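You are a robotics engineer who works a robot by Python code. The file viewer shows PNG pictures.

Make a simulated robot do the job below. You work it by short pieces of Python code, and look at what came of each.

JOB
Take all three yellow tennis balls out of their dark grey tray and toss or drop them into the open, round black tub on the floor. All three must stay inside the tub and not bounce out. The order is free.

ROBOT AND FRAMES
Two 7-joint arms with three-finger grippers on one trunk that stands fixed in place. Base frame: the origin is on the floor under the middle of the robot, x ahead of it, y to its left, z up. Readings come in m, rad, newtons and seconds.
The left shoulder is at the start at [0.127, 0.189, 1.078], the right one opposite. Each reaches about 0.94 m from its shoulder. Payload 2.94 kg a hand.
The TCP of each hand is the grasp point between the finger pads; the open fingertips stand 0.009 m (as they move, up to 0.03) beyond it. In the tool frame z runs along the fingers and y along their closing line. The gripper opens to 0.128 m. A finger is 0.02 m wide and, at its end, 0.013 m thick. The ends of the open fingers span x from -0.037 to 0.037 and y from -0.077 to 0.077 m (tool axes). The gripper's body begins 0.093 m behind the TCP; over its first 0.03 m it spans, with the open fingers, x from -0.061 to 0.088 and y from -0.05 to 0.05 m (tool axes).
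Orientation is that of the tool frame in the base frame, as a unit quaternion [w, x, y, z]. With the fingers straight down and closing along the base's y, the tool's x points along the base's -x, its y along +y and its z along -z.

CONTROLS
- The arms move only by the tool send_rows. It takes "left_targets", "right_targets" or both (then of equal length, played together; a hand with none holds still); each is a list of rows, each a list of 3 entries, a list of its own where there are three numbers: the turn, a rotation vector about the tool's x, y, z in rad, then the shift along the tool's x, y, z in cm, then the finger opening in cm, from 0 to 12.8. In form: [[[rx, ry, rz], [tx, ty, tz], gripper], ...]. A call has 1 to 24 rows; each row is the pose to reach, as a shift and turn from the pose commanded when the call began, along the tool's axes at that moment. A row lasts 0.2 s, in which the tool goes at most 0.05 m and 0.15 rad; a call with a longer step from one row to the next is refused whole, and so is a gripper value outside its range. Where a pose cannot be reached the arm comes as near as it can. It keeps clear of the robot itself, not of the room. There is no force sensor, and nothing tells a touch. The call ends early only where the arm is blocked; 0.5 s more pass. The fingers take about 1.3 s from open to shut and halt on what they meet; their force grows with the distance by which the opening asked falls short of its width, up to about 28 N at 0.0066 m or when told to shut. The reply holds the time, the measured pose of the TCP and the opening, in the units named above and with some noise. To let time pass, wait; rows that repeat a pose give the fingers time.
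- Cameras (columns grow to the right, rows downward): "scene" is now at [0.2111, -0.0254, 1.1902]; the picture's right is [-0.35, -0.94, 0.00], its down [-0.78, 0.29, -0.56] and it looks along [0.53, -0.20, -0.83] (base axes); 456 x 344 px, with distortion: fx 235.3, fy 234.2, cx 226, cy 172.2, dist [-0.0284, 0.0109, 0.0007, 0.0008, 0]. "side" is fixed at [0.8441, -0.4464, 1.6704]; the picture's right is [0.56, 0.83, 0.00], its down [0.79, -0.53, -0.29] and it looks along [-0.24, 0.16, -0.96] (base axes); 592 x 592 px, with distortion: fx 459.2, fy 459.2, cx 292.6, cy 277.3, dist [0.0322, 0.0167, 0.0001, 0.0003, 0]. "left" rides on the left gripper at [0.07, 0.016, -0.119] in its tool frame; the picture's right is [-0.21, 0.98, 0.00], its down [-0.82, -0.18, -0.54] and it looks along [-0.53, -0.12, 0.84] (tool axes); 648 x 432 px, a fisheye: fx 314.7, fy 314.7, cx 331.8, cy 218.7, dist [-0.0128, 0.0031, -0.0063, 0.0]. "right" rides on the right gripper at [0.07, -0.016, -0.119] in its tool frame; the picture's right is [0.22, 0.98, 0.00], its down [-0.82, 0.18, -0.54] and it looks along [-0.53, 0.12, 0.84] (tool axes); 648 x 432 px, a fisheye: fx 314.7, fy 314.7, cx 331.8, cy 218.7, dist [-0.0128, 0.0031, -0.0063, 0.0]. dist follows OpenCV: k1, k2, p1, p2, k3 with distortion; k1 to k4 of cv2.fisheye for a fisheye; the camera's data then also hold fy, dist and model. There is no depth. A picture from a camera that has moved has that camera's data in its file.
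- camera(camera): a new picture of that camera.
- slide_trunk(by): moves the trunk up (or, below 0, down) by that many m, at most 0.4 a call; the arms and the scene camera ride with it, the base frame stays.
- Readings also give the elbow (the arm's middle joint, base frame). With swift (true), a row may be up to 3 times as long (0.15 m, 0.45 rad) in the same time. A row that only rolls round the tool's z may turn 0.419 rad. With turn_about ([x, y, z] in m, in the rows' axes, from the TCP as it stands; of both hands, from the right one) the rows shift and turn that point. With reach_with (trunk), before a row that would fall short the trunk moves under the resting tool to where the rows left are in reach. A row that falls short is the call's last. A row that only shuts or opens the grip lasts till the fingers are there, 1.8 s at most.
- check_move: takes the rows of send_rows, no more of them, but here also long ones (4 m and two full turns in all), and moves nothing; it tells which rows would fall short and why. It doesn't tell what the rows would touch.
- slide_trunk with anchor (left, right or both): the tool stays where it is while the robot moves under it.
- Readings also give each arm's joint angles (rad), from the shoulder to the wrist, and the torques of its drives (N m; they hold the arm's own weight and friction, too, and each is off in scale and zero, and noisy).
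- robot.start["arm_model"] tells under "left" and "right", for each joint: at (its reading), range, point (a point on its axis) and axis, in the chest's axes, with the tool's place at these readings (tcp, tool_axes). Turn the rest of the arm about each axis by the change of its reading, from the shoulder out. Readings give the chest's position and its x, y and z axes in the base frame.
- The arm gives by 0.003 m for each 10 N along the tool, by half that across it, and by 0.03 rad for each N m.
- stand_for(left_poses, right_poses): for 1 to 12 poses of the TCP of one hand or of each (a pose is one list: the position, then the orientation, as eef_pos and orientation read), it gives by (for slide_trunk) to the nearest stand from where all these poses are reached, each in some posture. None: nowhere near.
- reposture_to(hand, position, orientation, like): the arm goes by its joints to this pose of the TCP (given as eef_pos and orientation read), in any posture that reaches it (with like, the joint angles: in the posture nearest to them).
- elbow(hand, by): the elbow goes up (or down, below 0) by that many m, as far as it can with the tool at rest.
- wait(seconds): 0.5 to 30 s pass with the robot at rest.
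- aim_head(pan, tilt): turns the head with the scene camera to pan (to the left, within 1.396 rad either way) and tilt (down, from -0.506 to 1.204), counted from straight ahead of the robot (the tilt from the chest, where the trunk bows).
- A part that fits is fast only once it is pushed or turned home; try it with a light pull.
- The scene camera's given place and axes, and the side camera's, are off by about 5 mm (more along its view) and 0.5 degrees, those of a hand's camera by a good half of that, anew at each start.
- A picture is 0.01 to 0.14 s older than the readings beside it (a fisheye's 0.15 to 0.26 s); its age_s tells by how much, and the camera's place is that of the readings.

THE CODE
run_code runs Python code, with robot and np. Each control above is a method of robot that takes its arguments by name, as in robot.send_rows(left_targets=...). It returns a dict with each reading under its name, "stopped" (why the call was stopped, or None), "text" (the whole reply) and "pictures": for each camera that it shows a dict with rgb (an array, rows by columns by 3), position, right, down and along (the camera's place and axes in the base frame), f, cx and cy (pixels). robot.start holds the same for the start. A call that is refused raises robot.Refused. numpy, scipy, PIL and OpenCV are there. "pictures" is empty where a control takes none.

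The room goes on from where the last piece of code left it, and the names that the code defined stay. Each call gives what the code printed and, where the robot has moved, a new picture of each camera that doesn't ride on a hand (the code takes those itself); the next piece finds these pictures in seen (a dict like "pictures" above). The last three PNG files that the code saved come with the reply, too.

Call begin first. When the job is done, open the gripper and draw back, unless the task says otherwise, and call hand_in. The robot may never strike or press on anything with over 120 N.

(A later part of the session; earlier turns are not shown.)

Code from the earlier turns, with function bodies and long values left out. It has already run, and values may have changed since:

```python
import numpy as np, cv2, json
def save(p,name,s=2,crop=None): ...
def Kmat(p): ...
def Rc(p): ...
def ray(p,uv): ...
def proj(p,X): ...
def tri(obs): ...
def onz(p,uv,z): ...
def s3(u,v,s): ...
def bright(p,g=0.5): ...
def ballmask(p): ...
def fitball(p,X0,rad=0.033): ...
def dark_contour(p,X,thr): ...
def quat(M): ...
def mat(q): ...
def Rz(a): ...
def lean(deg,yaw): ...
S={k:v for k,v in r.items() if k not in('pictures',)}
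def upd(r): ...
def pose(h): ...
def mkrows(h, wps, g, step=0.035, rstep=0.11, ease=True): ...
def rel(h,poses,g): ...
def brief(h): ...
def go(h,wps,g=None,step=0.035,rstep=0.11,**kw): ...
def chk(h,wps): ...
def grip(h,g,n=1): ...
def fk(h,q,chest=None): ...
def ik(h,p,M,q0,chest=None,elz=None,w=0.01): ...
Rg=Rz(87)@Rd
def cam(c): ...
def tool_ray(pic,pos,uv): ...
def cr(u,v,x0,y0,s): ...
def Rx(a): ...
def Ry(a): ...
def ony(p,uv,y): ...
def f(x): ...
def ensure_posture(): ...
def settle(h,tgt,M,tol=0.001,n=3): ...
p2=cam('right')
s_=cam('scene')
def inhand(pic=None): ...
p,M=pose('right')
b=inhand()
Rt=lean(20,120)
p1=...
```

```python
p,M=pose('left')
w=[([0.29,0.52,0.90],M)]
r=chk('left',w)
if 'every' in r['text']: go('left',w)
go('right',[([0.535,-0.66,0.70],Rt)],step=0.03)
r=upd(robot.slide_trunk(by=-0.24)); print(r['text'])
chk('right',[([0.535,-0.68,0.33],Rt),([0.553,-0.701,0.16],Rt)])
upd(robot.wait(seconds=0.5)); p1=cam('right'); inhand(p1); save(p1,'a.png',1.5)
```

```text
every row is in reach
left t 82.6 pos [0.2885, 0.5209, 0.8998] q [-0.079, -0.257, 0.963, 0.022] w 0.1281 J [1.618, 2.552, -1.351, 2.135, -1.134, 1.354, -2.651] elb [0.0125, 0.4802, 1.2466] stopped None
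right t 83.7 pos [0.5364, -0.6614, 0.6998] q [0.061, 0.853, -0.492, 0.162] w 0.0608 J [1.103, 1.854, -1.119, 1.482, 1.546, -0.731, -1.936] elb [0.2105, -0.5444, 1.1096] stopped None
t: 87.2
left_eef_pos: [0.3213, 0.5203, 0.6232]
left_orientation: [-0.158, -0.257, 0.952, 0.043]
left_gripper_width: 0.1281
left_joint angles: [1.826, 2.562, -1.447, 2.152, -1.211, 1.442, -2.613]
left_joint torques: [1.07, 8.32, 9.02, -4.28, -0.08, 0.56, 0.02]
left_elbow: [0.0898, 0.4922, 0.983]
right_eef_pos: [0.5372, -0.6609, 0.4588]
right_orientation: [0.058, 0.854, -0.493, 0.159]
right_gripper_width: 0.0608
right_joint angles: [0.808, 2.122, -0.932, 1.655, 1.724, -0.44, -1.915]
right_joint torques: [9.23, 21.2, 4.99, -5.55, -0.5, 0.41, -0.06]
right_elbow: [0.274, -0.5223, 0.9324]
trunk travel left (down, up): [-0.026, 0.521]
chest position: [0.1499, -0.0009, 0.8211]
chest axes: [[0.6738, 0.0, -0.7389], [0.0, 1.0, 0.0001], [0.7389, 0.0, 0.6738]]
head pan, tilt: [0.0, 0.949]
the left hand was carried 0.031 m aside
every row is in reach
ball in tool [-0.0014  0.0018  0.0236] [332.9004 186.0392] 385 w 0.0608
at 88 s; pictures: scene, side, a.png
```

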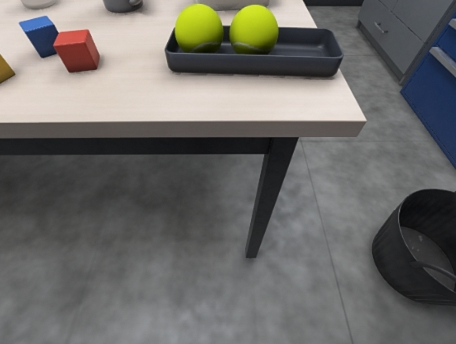

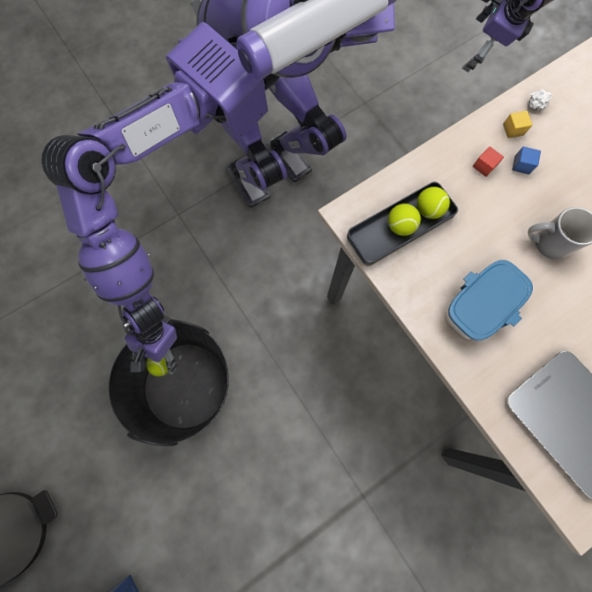

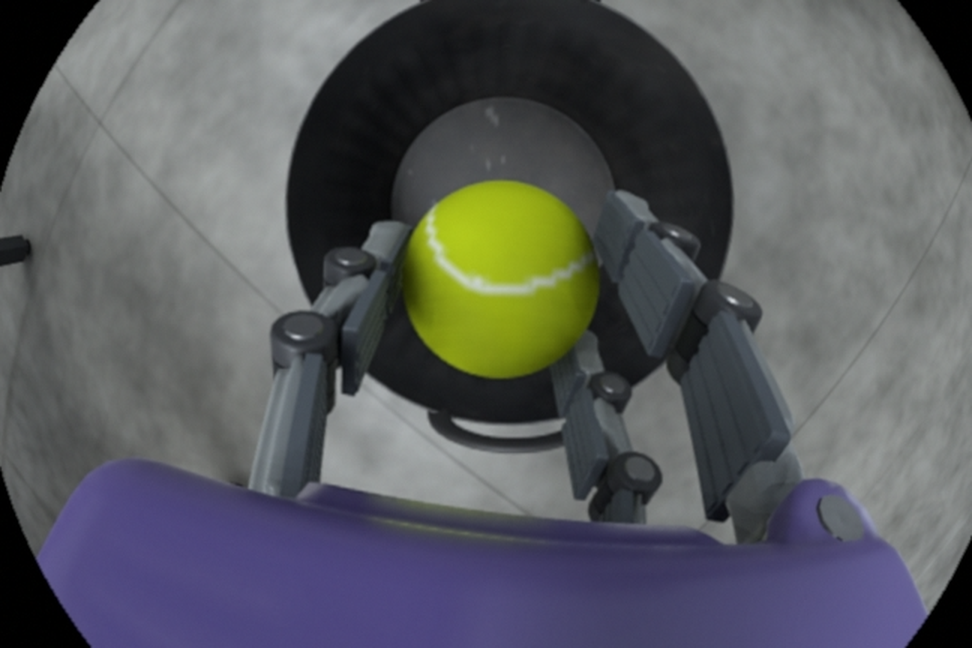

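```python
go('right',[([0.540,-0.685,0.33],Rt),([0.553,-0.701,0.17],Rt)],step=0.025)
upd(robot.wait(seconds=0.7)); print(S['text']); p1=cam('right'); inhand(p1); save(p1,'a.png',1.5)
save(bright(cam('side'),0.6),'b.png',5,(70,250,270,460))
```

```text
right t 90.7 pos [0.5538, -0.7004, 0.1696] q [0.061, 0.852, -0.493, 0.164] w 0.0608 J [0.99, 1.22, -0.855, 0.684, 1.559, -0.475, -2.382] elb [0.3072, -0.4904, 0.6252] stopped None
t: 91.4
left_eef_pos: [0.3213, 0.5203, 0.6228]
left_orientation: [-0.158, -0.257, 0.952, 0.043]
left_gripper_width: 0.1281
left_joint angles: [1.826, 2.562, -1.447, 2.152, -1.211, 1.442, -2.613]
left_joint torques: [1.2, 8.84, 8.95, -4.07, -0.05, 0.63, -0.09]
left_elbow: [0.0898, 0.4922, 0.983]
right_eef_pos: [0.5537, -0.7004, 0.1697]
right_orientation: [0.059, 0.852, -0.493, 0.164]
right_gripper_width: 0.0608
right_joint angles: [0.99, 1.22, -0.855, 0.686, 1.559, -0.476, -2.382]
right_joint torques: [10.83, 22.45, 4.52, -3.86, -0.41, 0.56, -0.08]
right_elbow: [0.3053, -0.4915, 0.6248]
trunk travel left (down, up): [-0.026, 0.521]
chest position: [0.1499, -0.0009, 0.8207]
chest axes: [[0.6738, 0.0, -0.7389], [0.0, 1.0, 0.0], [0.7389, 0.0, 0.6738]]
head pan, tilt: [0.0, 0.949]
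ball in tool [-0.0001 -0.0004  0.0253] [333.3706 185.1964] 383 w 0.0608
at 91 s; pictures: scene, side, a.png, b.png
```

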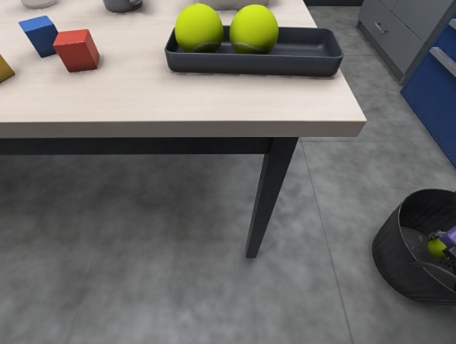

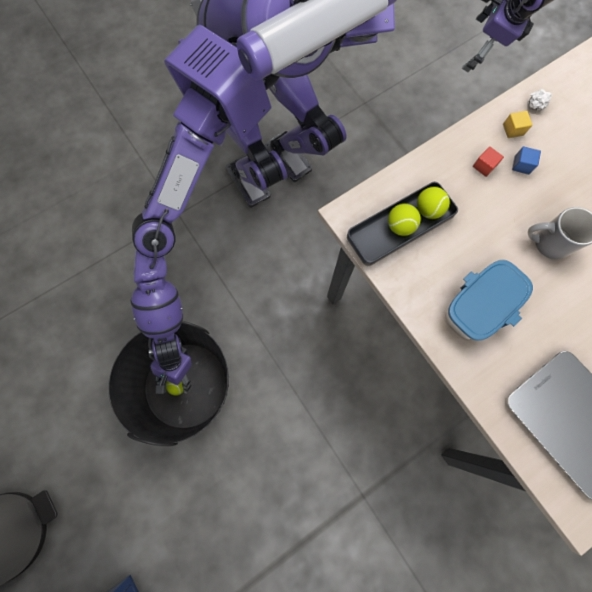

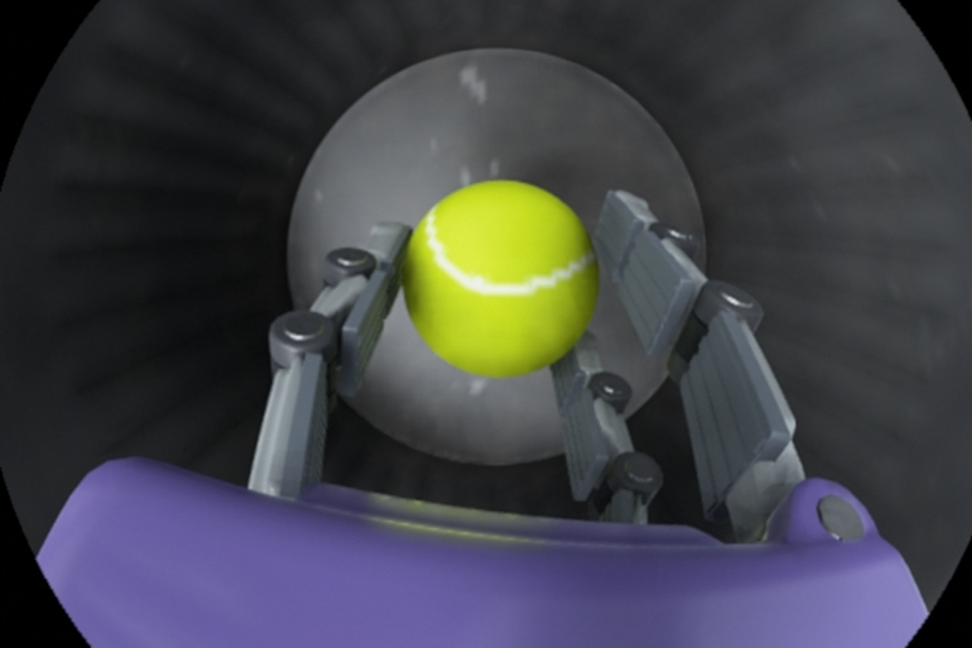

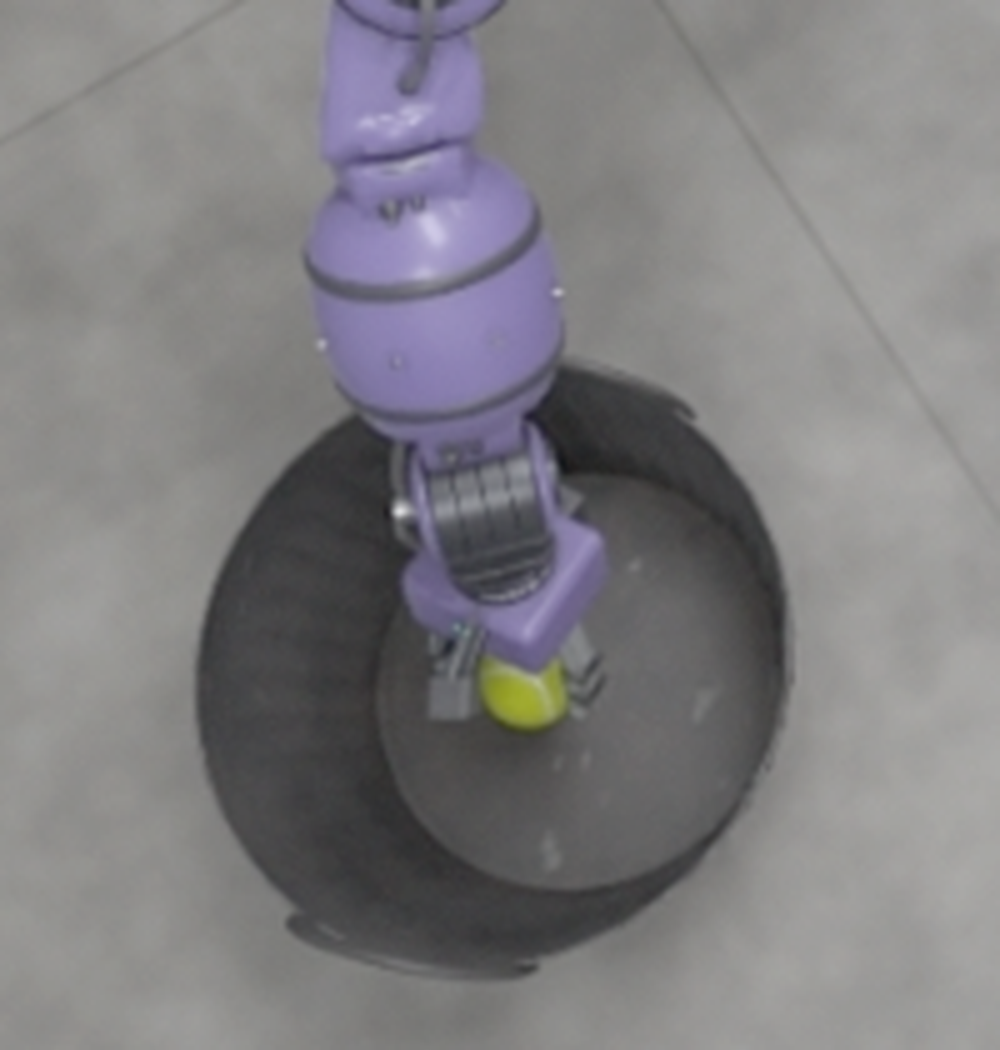

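```python
grip('right',9.0)
upd(robot.wait(seconds=2.5)); p1=cam('right')
go('right',[([0.540,-0.685,0.33],Rt),([0.535,-0.66,0.46],Rt)],step=0.03)
upd(robot.wait(seconds=0.5)); p2=cam('right')
save(np.hstack([p1['rgb'],p2['rgb']]),'a.png',1.1)
```

```text
right t 92.1 pos [0.5538, -0.7005, 0.1699] q [0.059, 0.852, -0.493, 0.164] w 0.0896 J [0.99, 1.22, -0.855, 0.686, 1.559, -0.476, -2.382] elb [0.3053, -0.4915, 0.6248] stopped None
right t 97.3 pos [0.536, -0.6595, 0.4608] q [0.064, 0.853, -0.492, 0.162] w 0.0896 J [0.773, 2.136, -0.911, 1.672, 1.689, -0.426, -1.869] elb [0.2762, -0.521, 0.9359] stopped None
at 98 s; pictures: scene, side, a.png
```

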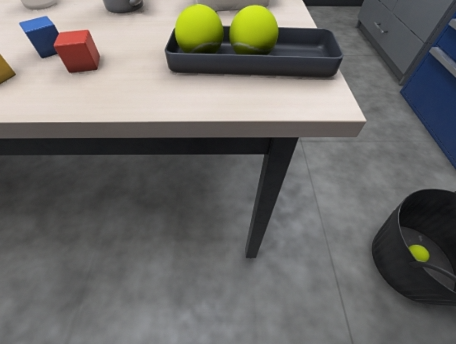

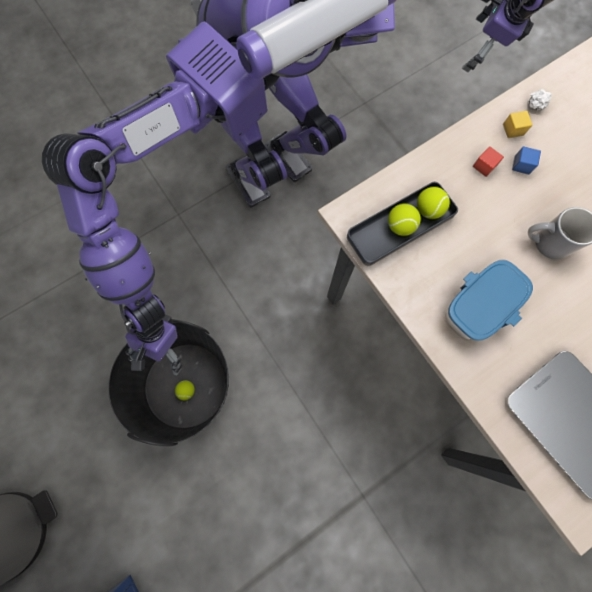

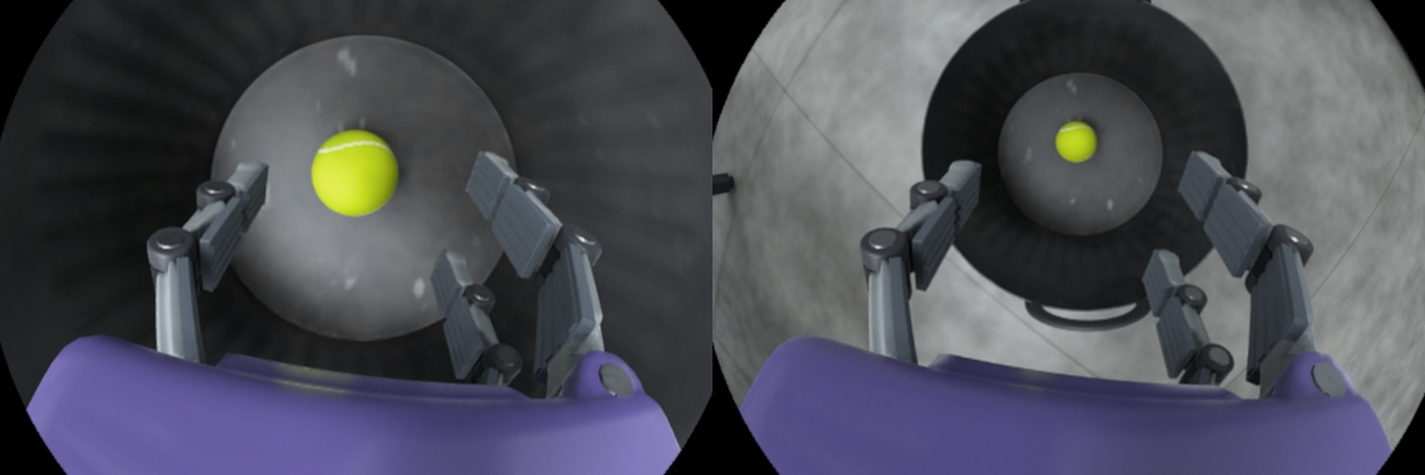

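```python
def back_to(ball):
    r=upd(robot.slide_trunk(by=0.24)); brief('left'); print(r['stopped'],S['trunk travel left (down, up)'])
    if not go('right',[([0.56,-0.48,0.80],lean(12,100)),([0.62,-0.36,0.88],Rg)]): return None
    ensure_posture()
    tg=np.array([ball[0]+0.002,ball[1],0.86])
    if not go('right',[([0.65,-0.2,0.89],Rg),(tg+[0,0,0.01],Rg),(tg,Rg)],g=9.0): return None
    upd(robot.wait(seconds=1.2))
    p1=cam('right'); save(p1,'a.png',1.5)
    uv,a,n=fitball(p1,np.array([ball[0],ball[1],0.775])); X=onz(p1,uv,0.775); print('ball',X,np.sin(a)*np.linalg.norm(X-p1['position']),n)
    return X
X2=back_to([0.6525,-0.034])
```

```text
left t 101.3 pos [0.3195, 0.5208, 0.8611] q [-0.158, -0.257, 0.952, 0.042] w 0.1281 J [1.199, 2.361, -1.112, 2.007, -1.059, 1.312, -2.613] elb [0.1115, 0.494, 1.2594] stopped None
None [-0.266, 0.281]
right t 103.9 pos [0.6205, -0.3606, 0.8821] q [0.001, -0.689, 0.725, 0.0] w 0.0896 J [1.447, 1.421, -0.517, 1.625, 1.499, -1.826, -0.988] elb [0.3246, -0.5002, 1.0352] stopped None
reposture [ 1.6971  1.5473 -0.9159  1.6319  1.6483 -1.6498 -0.9927] 4.322880503854356e-06
right t 105.3 pos [0.6203, -0.3615, 0.8818] q [0.001, -0.688, 0.726, 0.0] w 0.0896 J [1.691, 1.546, -0.92, 1.632, 1.648, -1.641, -0.991] elb [0.3159, -0.5015, 1.0919] stopped None
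right t 108.5 pos [0.6543, -0.0338, 0.8601] q [0.002, -0.688, 0.726, -0.001] w 0.0896 J [1.96, 0.864, -1.054, 1.532, 1.478, -1.737, -0.433] elb [0.4695, -0.3101, 1.0429] stopped None
ball [ 0.6524 -0.0333  0.775 ] 0.033775476003490394 265
at 110 s; pictures: scene, side, a.png
```

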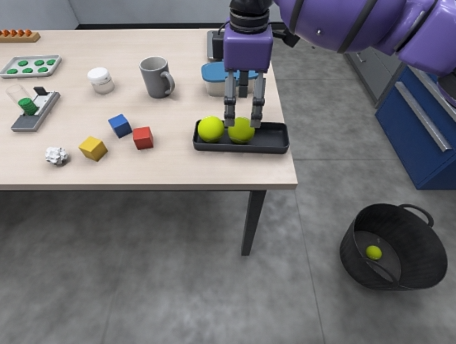

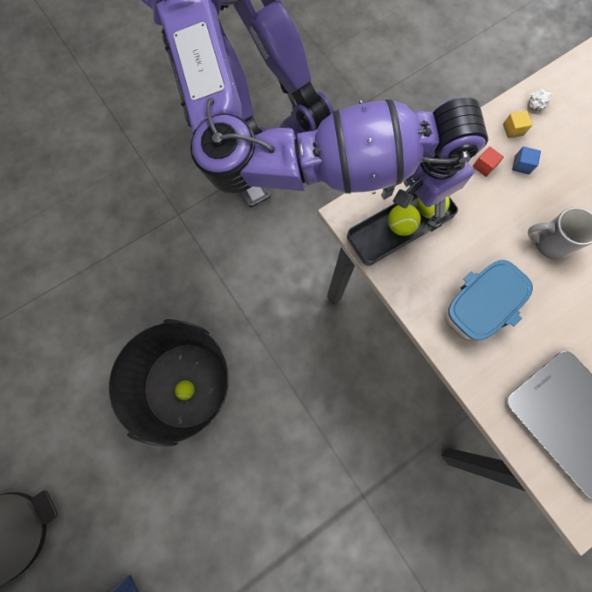

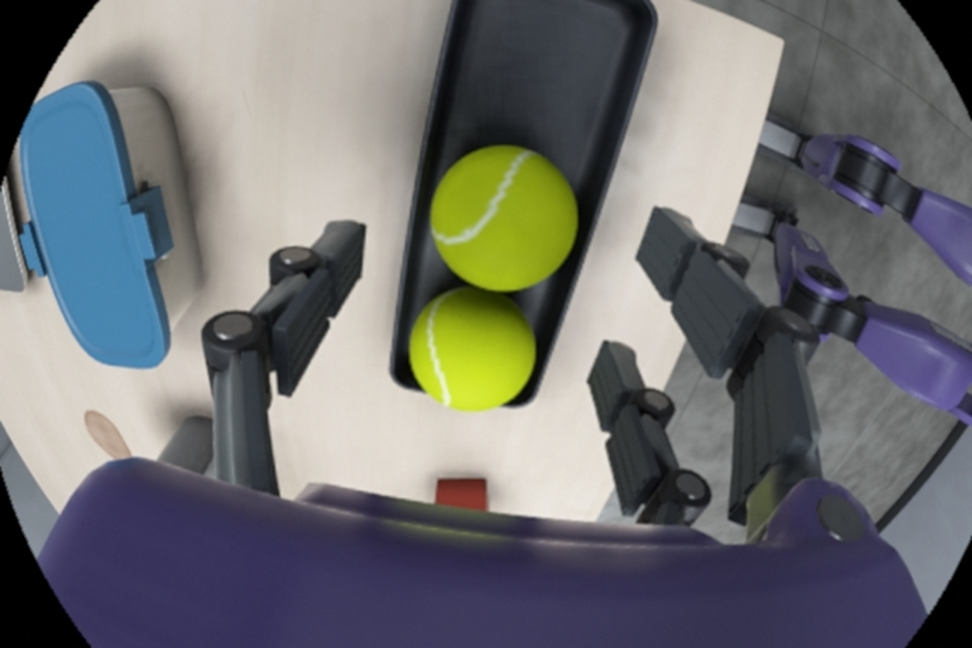

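```python
def pick(X):
    t=np.array([X[0]+0.0015,X[1]-0.0005,0.808])
    go('right',[(t,Rg)],g=8.4,step=0.012)
    upd(robot.wait(seconds=0.7)); p,M=pose('right')
    go('right',[([p[0]+0.5*(t[0]-p[0]),p[1]+0.5*(t[1]-p[1]),0.7997+0.5*(p[2]-0.808)],Rg)],step=0.004)
    upd(robot.wait(seconds=0.7)); p,M=pose('right'); print('at',p)
    if not 0.7975<p[2]<0.8005:
        print('height off'); return False
    return closelift()
def closelift():
    grip('right',7.2); grip('right',5.0); upd(robot.wait(seconds=0.5))
    p1=cam('right'); inhand(p1); p,M=pose('right'); ok=0.058<S['right_gripper_width']<0.066
    if ok:
        go('right',[(p+[0,0,0.015],M)],step=0.005); upd(robot.wait(seconds=0.7))
    p2=cam('right'); inhand(p2); save(np.hstack([p1['rgb'][50:370,150:500],p2['rgb'][50:370,150:500]]),'a.png',2)
    save(bright(cam('scene'),0.7),'b.png',8,(180,85,310,165)); return ok
print(pick(X2))
```

```text
right t 111.7 pos [0.6525, -0.034, 0.8076] q [0.001, -0.688, 0.726, 0.0] w 0.0839 J [1.887, 0.845, -1.079, 1.529, 1.415, -1.669, -0.44] elb [0.4686, -0.3137, 1.0161] stopped None
right t 113.4 pos [0.6537, -0.0322, 0.8009] q [-0.002, -0.691, 0.723, 0.0] w 0.0839 J [1.88, 0.836, -1.086, 1.518, 1.408, -1.665, -0.45] elb [0.4686, -0.3114, 1.0112] stopped None
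at [ 0.6537 -0.0322  0.801 ]
height off
False
at 114 s; pictures: scene, side
```

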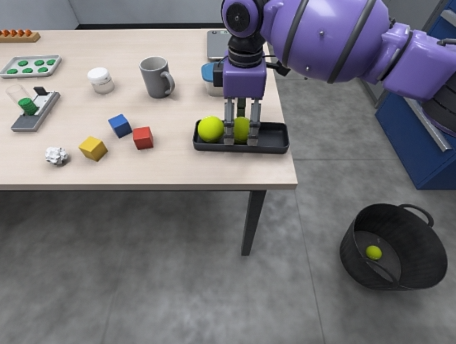

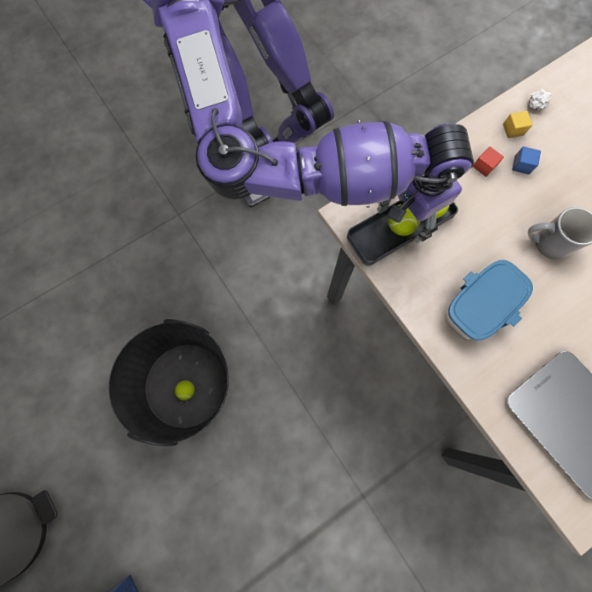

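```python
def nudge(zt=0.7988):
    for i in range(4):
        p,M=pose('right')
        if 0.7975<p[2]<0.7998: return True
        go('right',[(p+[0,0,np.clip(0.7*(zt-p[2]),-0.002,0.002)],M)]); upd(robot.wait(seconds=0.6))
    return 0.7975<pose('right')[0][2]<0.7998
if nudge(): print(closelift())
```

```text
right t 114.6 pos [0.6539, -0.032, 0.7977] q [-0.002, -0.691, 0.723, 0.0] w 0.0839 J [1.878, 0.836, -1.086, 1.518, 1.407, -1.663, -0.452] elb [0.4683, -0.3142, 1.0129] stopped None
right t 116.0 pos [0.6539, -0.0319, 0.7978] q [-0.002, -0.691, 0.723, 0.0] w 0.0716 J [1.878, 0.836, -1.086, 1.518, 1.407, -1.663, -0.45] elb [0.4683, -0.3142, 1.0129] stopped None
right t 116.8 pos [0.6539, -0.032, 0.7981] q [-0.001, -0.691, 0.723, -0.001] w 0.061 J [1.878, 0.836, -1.086, 1.518, 1.407, -1.663, -0.45] elb [0.4683, -0.3142, 1.0129] stopped None
ball in tool [0.001  0.0008 0.0232] [333.3836 183.6082] 332 w 0.061
right t 118.4 pos [0.6527, -0.0329, 0.8142] q [-0.001, -0.691, 0.723, -0.001] w 0.061 J [1.895, 0.843, -1.073, 1.525, 1.422, -1.686, -0.447] elb [0.4671, -0.3148, 1.0188] stopped None
ball in tool [ 0.0007 -0.0003  0.0242] [333.4467 183.3989] 308 w 0.061
True
at 119 s; pictures: scene, side, a.png, b.png
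```

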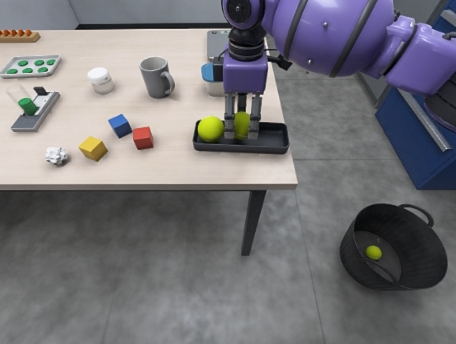

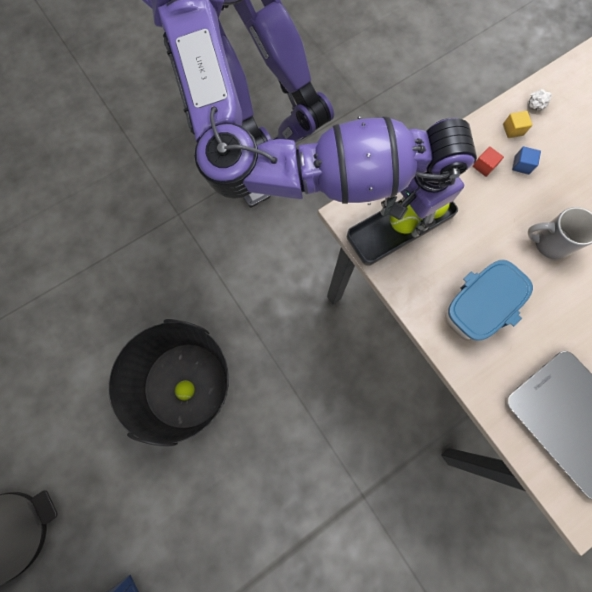

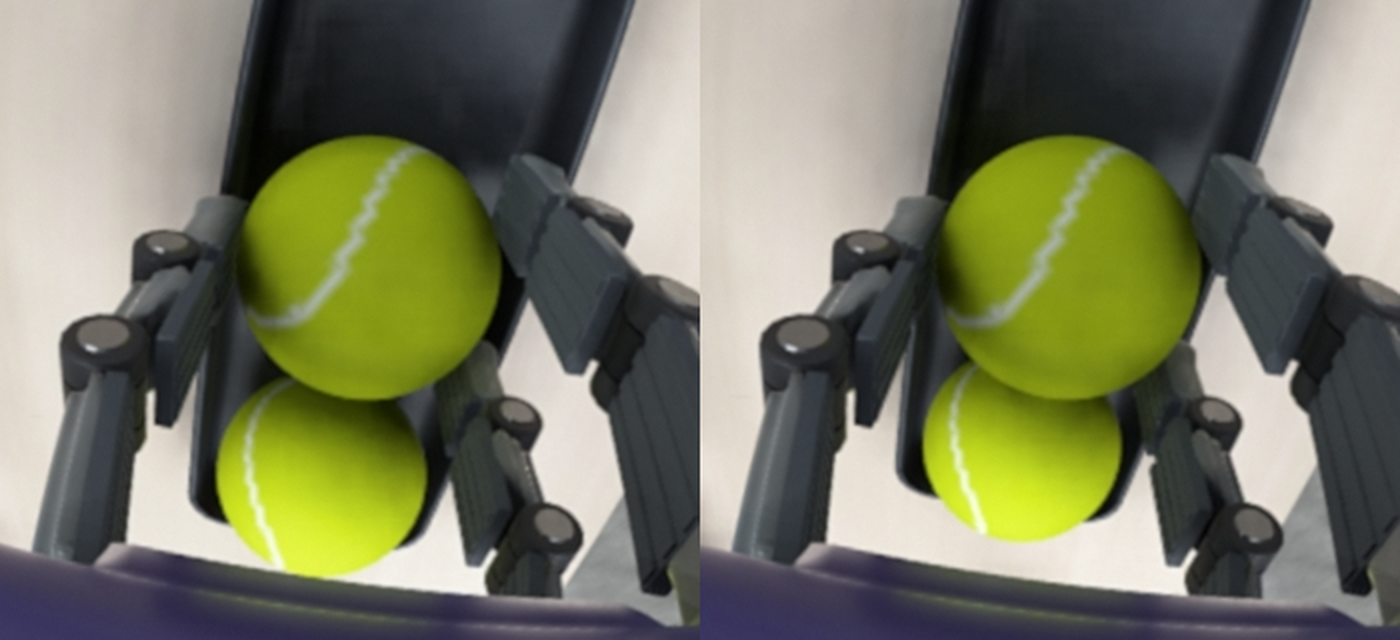

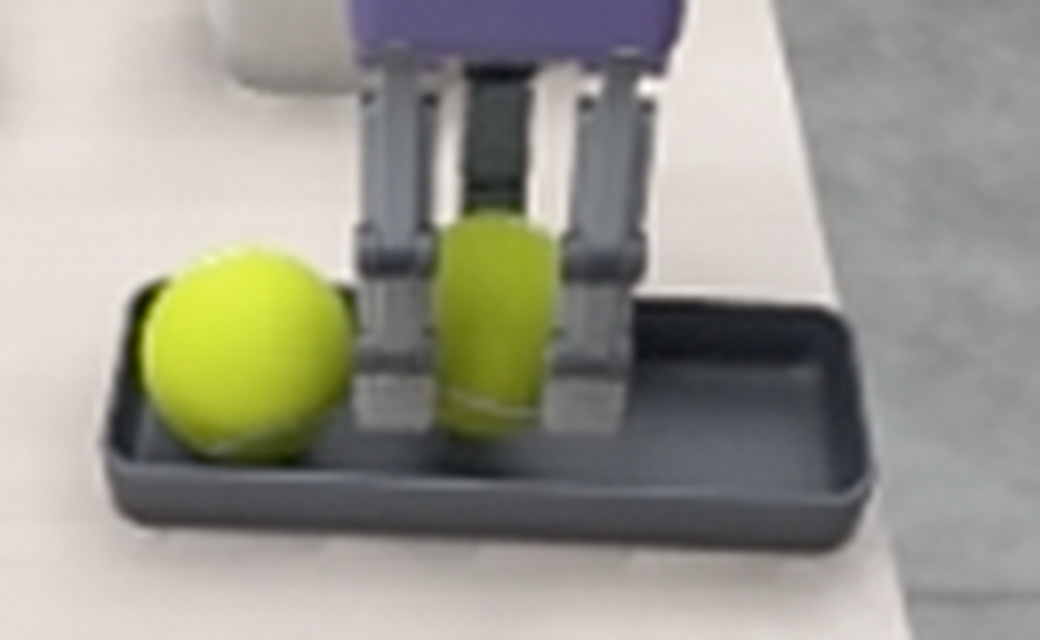

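```python
Ml=mat([-0.079,-0.257,0.963,0.022])
def carry(off):
    p,M=pose('right')
    if not go('right',[(p+[0,0,0.065],M)],step=0.02): return False
    upd(robot.wait(seconds=1)); b=inhand()
    if b is None or b[2]>0.029: return False
    if not go('right',[([0.62,-0.33,0.88],Rg),([0.53,-0.60,0.76],Rt),([0.535,-0.66,0.70],Rt)],step=0.03): return False
    w=[([0.29,0.52,0.90],Ml)]
    if 'every' in chk('left',w)['text']: go('left',w)
    r=upd(robot.slide_trunk(by=-0.24)); brief('left'); brief('right')
    if r['stopped'] or S['trunk travel left (down, up)'][0]<-0.05: print(r['text']); return False
    w=[(np.array([0.540,-0.685,0.33])+off,Rt),(np.array([0.553,-0.701,0.17])+off,Rt)]
    if 'every' not in chk('right',w)['text']: return False
    ok=go('right',w,step=0.025)
    upd(robot.wait(seconds=0.7)); p1=cam('right'); inhand(p1); save(p1,'a.png',1.5); return ok
off=np.array([-0.025,-0.02,0])
print(carry(off))
```

```text
right t 120.4 pos [0.6529, -0.0336, 0.8791] q [-0.002, -0.691, 0.723, 0.0] w 0.061 J [1.981, 0.857, -1.038, 1.518, 1.492, -1.773, -0.44] elb [0.4743, -0.3105, 1.0512] stopped None
ball in tool [-0.0018 -0.0003  0.0251] [332.5034 183.8878] 315 w 0.061
right t 126.6 pos [0.5344, -0.6597, 0.6997] q [0.063, 0.851, -0.495, 0.162] w 0.061 J [1.114, 1.847, -1.136, 1.484, 1.531, -0.73, -1.916] elb [0.2139, -0.5414, 1.1167] stopped None
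every row is in reach
left t 127.4 pos [0.2897, 0.522, 0.902] q [-0.079, -0.255, 0.963, 0.023] w 0.1281 J [1.421, 2.562, -1.278, 2.129, -1.063, 1.234, -2.704] elb [0.0313, 0.4664, 1.2837] stopped None
left t 130.8 pos [0.3198, 0.5212, 0.6262] q [-0.154, -0.254, 0.954, 0.042] w 0.1281 J [1.901, 2.564, -1.482, 2.157, -1.243, 1.477, -2.604] elb [0.0824, 0.4944, 0.9789] stopped None
right t 130.8 pos [0.5351, -0.6585, 0.4602] q [0.064, 0.852, -0.495, 0.161] w 0.061 J [0.812, 2.119, -0.934, 1.667, 1.672, -0.447, -1.864] elb [0.2742, -0.5245, 0.9376] stopped None
every row is in reach
right t 133.8 pos [0.5297, -0.721, 0.1677] q [0.059, 0.854, -0.491, 0.163] w 0.061 J [0.948, 1.204, -0.819, 0.621, 1.681, -0.459, -2.545] elb [0.2935, -0.4914, 0.6214] stopped None
ball in tool [ 0.0008 -0.0007  0.0253] [333.2677 182.804 ] 359 w 0.061
True
at 134 s; pictures: scene, side, a.png
```

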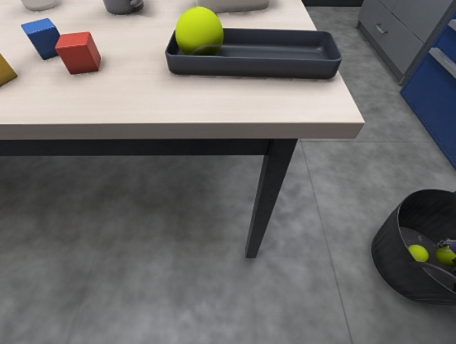

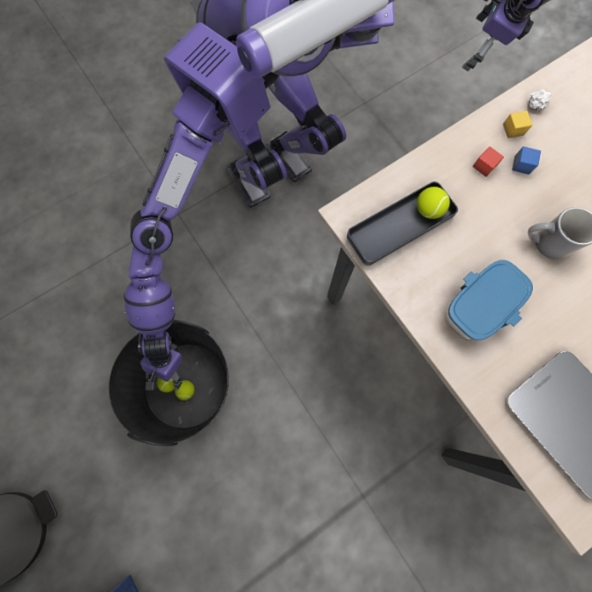

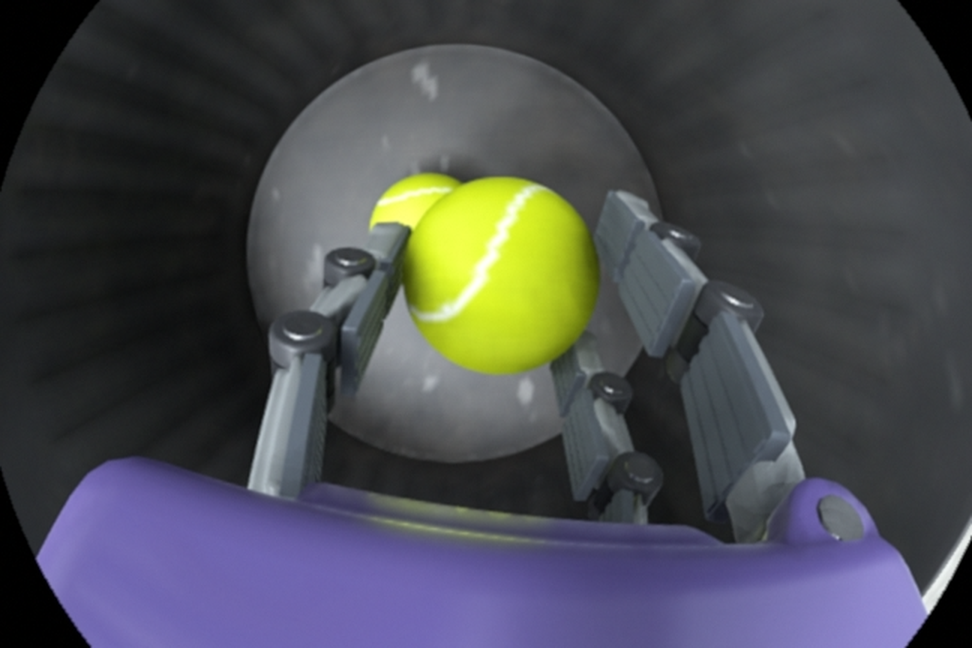

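```python
def drop(off):
    grip('right',9.0)
    upd(robot.wait(seconds=3)); p1=cam('right')
    go('right',[(np.array([0.540,-0.685,0.33])+off,Rt),([0.535,-0.66,0.46],Rt)],step=0.03)
    upd(robot.wait(seconds=1)); p2=cam('right')
    save(np.hstack([p1['rgb'],p2['rgb']]),'a.png',1.1)
drop(off)
```

```text
right t 135.4 pos [0.5296, -0.7211, 0.1678] q [0.06, 0.854, -0.491, 0.163] w 0.0896 J [0.948, 1.204, -0.82, 0.623, 1.679, -0.459, -2.543] elb [0.2932, -0.495, 0.6226] stopped None
right t 141.1 pos [0.5342, -0.6613, 0.4627] q [0.06, 0.854, -0.491, 0.163] w 0.0896 J [0.827, 2.131, -0.958, 1.669, 1.702, -0.428, -1.897] elb [0.2705, -0.5231, 0.9418] stopped None
at 142 s; pictures: scene, side, a.png
```

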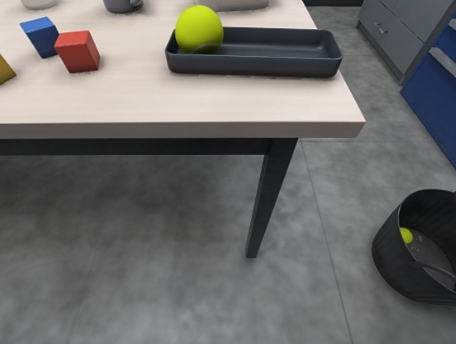

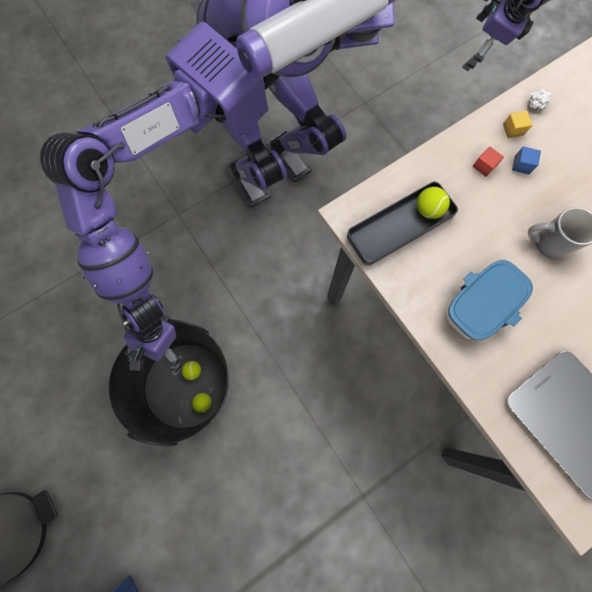

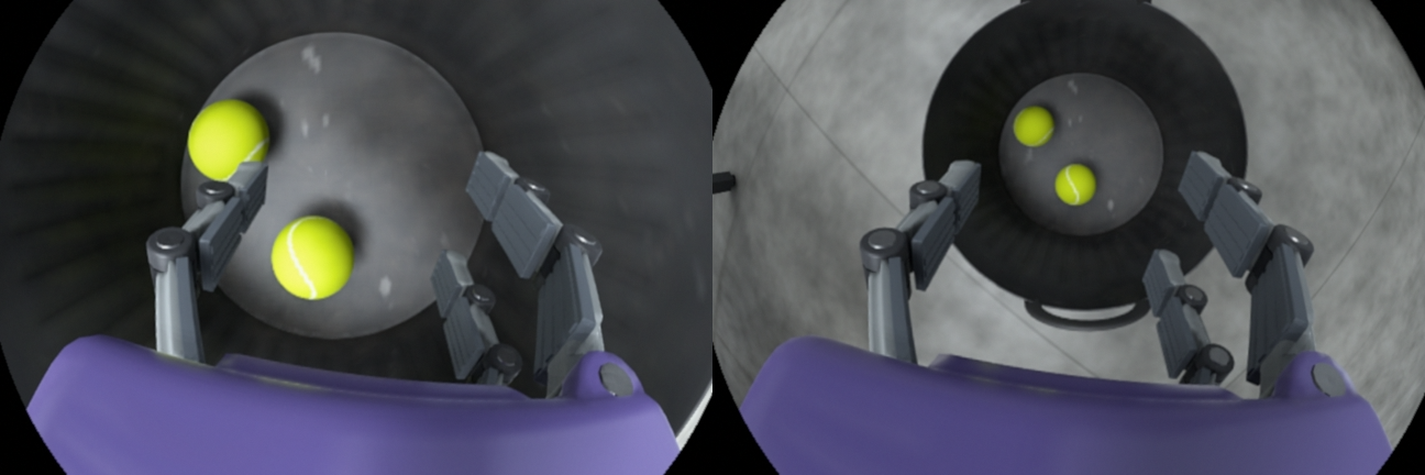

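```python
X3=back_to([0.6565,0.040])
```

```text
left t 145.6 pos [0.3191, 0.5204, 0.8638] q [-0.155, -0.253, 0.954, 0.042] w 0.1281 J [1.21, 2.358, -1.126, 2.012, -1.07, 1.306, -2.615] elb [0.1064, 0.4937, 1.2609] stopped None
None [-0.271, 0.276]
right t 148.4 pos [0.6196, -0.3599, 0.8804] q [0.0, -0.689, 0.725, -0.002] w 0.0896 J [1.436, 1.417, -0.518, 1.628, 1.494, -1.819, -0.986] elb [0.3231, -0.4968, 1.0412] stopped None
reposture [ 1.6671  1.5387 -0.8953  1.6352  1.6325 -1.6467 -0.9894] 4.611000120997683e-06
right t 149.6 pos [0.619, -0.3596, 0.8793] q [-0.001, -0.689, 0.724, -0.003] w 0.0896 J [1.625, 1.522, -0.827, 1.637, 1.611, -1.677, -0.983] elb [0.3171, -0.5022, 1.0814] stopped None
right t 153.1 pos [0.6585, 0.0404, 0.8609] q [0.002, -0.688, 0.726, 0.001] w 0.0896 J [1.998, 0.67, -1.03, 1.388, 1.412, -1.775, -0.396] elb [0.4886, -0.2415, 1.0341] stopped None
ball [0.6554 0.0406 0.775 ] 0.033922577782469 280
at 154 s; pictures: scene, side, a.png
```

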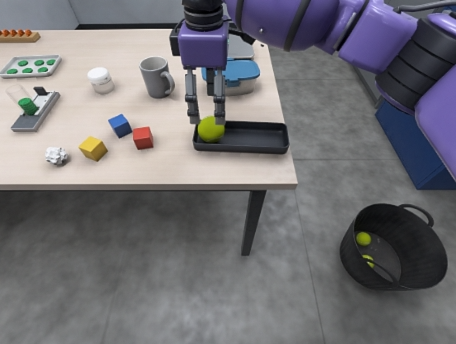

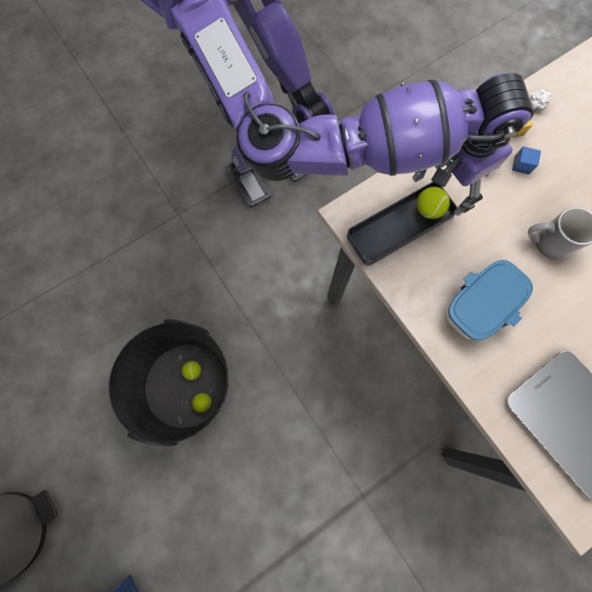

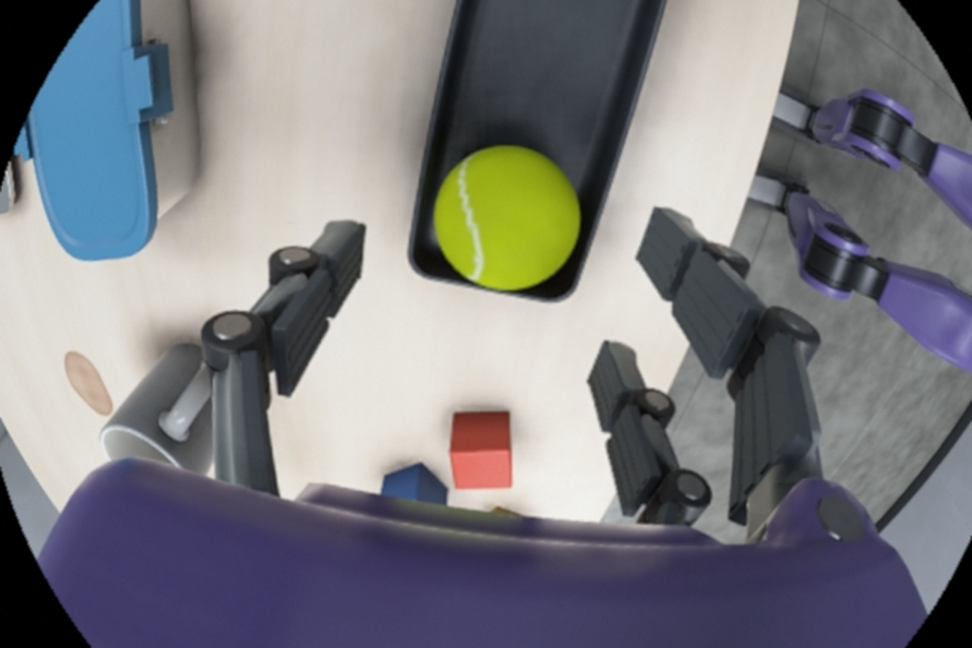

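```python
ok=pick(X3)
if not ok and S['right_gripper_width']>0.08 and nudge(): ok=closelift()
print(ok)
```

```text
right t 155.8 pos [0.6571, 0.0386, 0.8092] q [0.002, -0.688, 0.726, 0.001] w 0.0837 J [1.923, 0.656, -1.056, 1.393, 1.353, -1.709, -0.403] elb [0.4832, -0.2449, 1.0068] stopped None
right t 157.4 pos [0.6569, 0.04, 0.7993] q [-0.002, -0.689, 0.725, -0.003] w 0.0837 J [1.915, 0.649, -1.065, 1.386, 1.342, -1.703, -0.405] elb [0.4821, -0.2452, 1.0002] stopped None
at [0.6569 0.0398 0.7996]
right t 159.5 pos [0.6568, 0.0407, 0.8005] q [-0.002, -0.689, 0.725, -0.003] w 0.0714 J [1.915, 0.648, -1.065, 1.384, 1.342, -1.703, -0.403] elb [0.4854, -0.2461, 1.0005] stopped None
right t 160.3 pos [0.6569, 0.0406, 0.8006] q [-0.002, -0.689, 0.725, -0.003] w 0.0608 J [1.916, 0.648, -1.065, 1.384, 1.34, -1.703, -0.403] elb [0.4817, -0.2444, 1.0048] stopped None
ball in tool [0.0012 0.0003 0.0255] [333.4824 183.5448] 364 w 0.0608
right t 161.9 pos [0.6577, 0.041, 0.8146] q [-0.002, -0.689, 0.725, -0.003] w 0.0608 J [1.936, 0.649, -1.052, 1.384, 1.354, -1.726, -0.401] elb [0.4871, -0.2418, 1.0096] stopped None
ball in tool [0.0004 0.0005 0.0255] [333.644  183.2289] 358 w 0.0608
True
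at 163 s; pictures: scene, side, a.png, b.png
```

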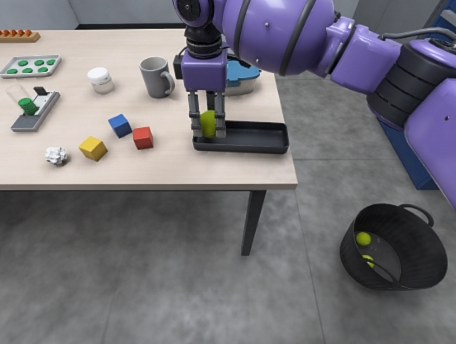

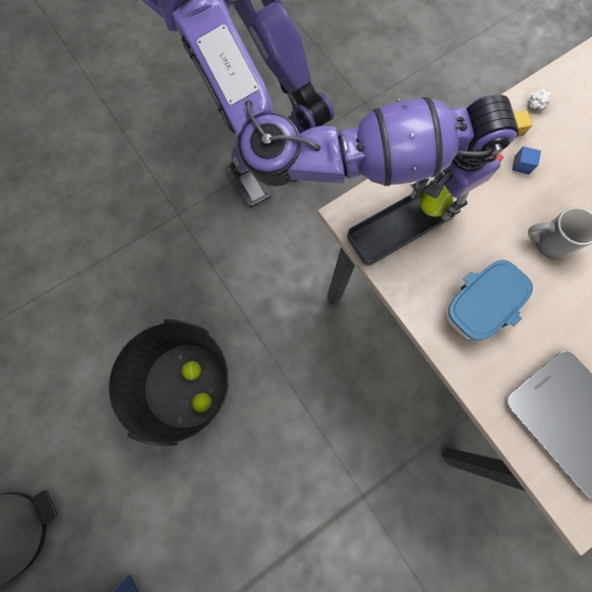

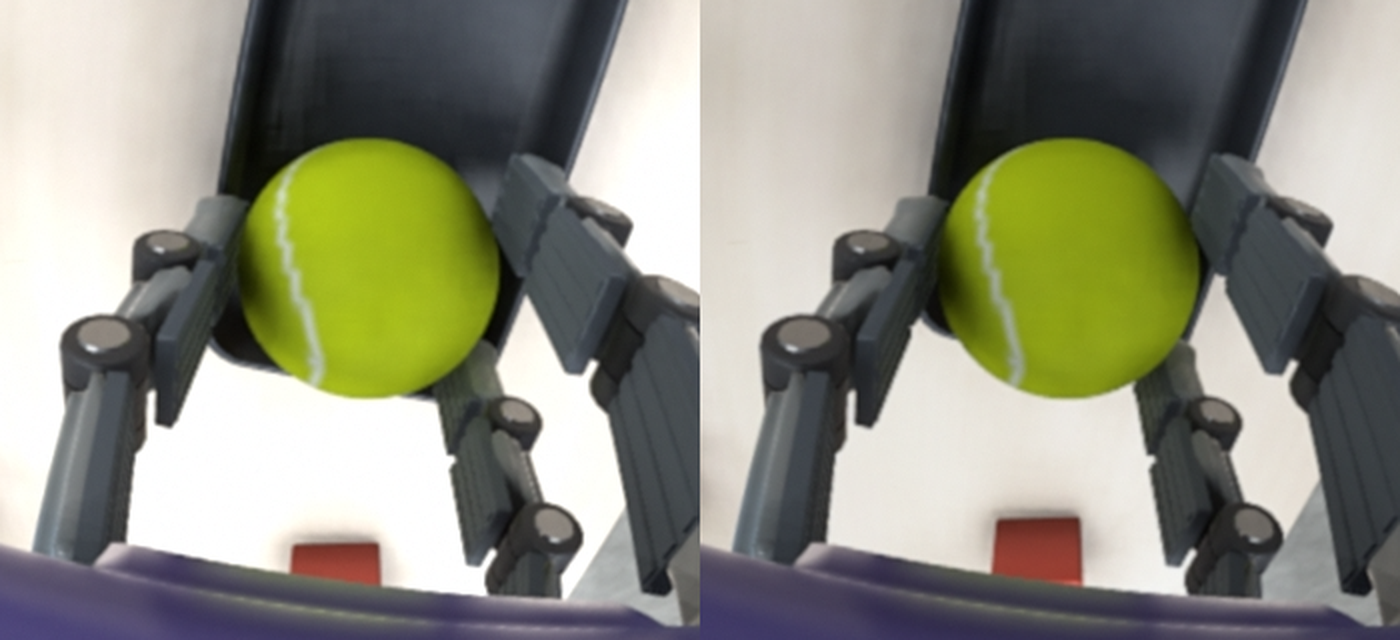

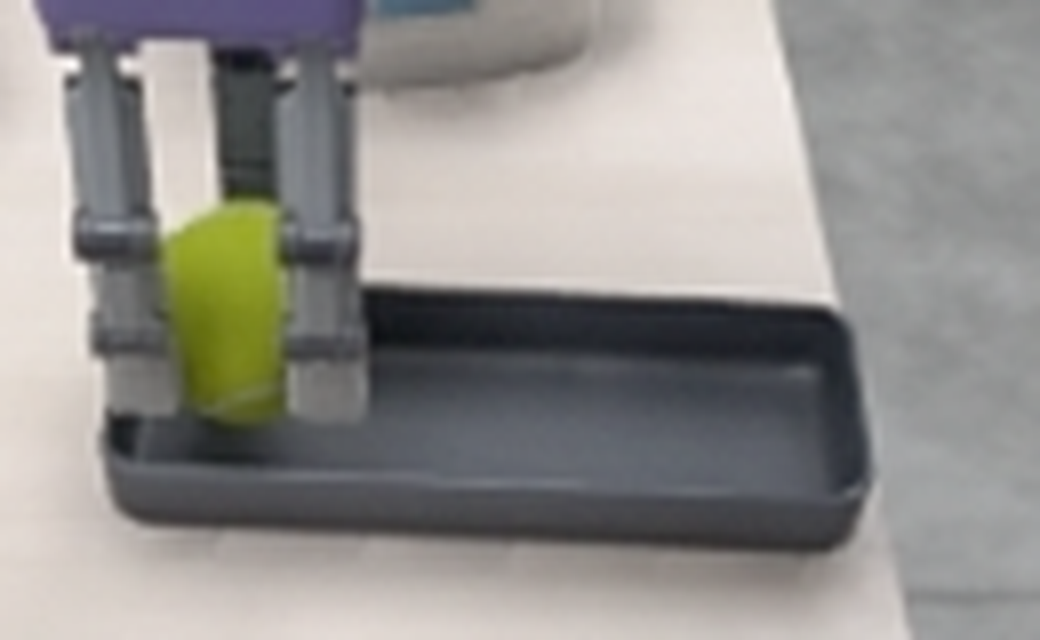

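```python
print(carry(off))
```

```text
right t 163.8 pos [0.6589, 0.039, 0.8779] q [-0.004, -0.688, 0.725, -0.001] w 0.0608 J [2.025, 0.667, -1.021, 1.375, 1.429, -1.808, -0.396] elb [0.4885, -0.2419, 1.0448] stopped None
ball in tool [-0.0017  0.0008  0.0265] [333.3689 183.5725] 358 w 0.0608
right t 171.1 pos [0.5324, -0.6578, 0.7008] q [0.06, 0.853, -0.491, 0.164] w 0.0608 J [1.11, 1.848, -1.143, 1.492, 1.527, -0.716, -1.913] elb [0.2094, -0.5437, 1.1155] stopped None
every row is in reach
left t 171.9 pos [0.2904, 0.5202, 0.8999] q [-0.077, -0.256, 0.963, 0.024] w 0.1281 J [1.419, 2.564, -1.281, 2.14, -1.07, 1.223, -2.695] elb [0.0272, 0.4672, 1.2828] stopped None
left t 175.4 pos [0.3189, 0.5215, 0.6236] q [-0.155, -0.254, 0.954, 0.044] w 0.1281 J [1.908, 2.56, -1.489, 2.159, -1.25, 1.48, -2.599] elb [0.0822, 0.498, 0.9786] stopped None
right t 175.4 pos [0.533, -0.6582, 0.4611] q [0.06, 0.853, -0.493, 0.163] w 0.0608 J [0.817, 2.128, -0.949, 1.677, 1.674, -0.426, -1.864] elb [0.2729, -0.5239, 0.9381] stopped None
every row is in reach
right t 178.5 pos [0.5258, -0.7212, 0.1713] q [0.061, 0.853, -0.492, 0.164] w 0.0608 J [0.937, 1.218, -0.826, 0.642, 1.681, -0.452, -2.525] elb [0.2911, -0.4942, 0.6271] stopped None
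ball in tool [0.0001 0.0002 0.027 ] [333.2126 183.9362] 344 w 0.0608
True
at 179 s; pictures: scene, side, a.png
```

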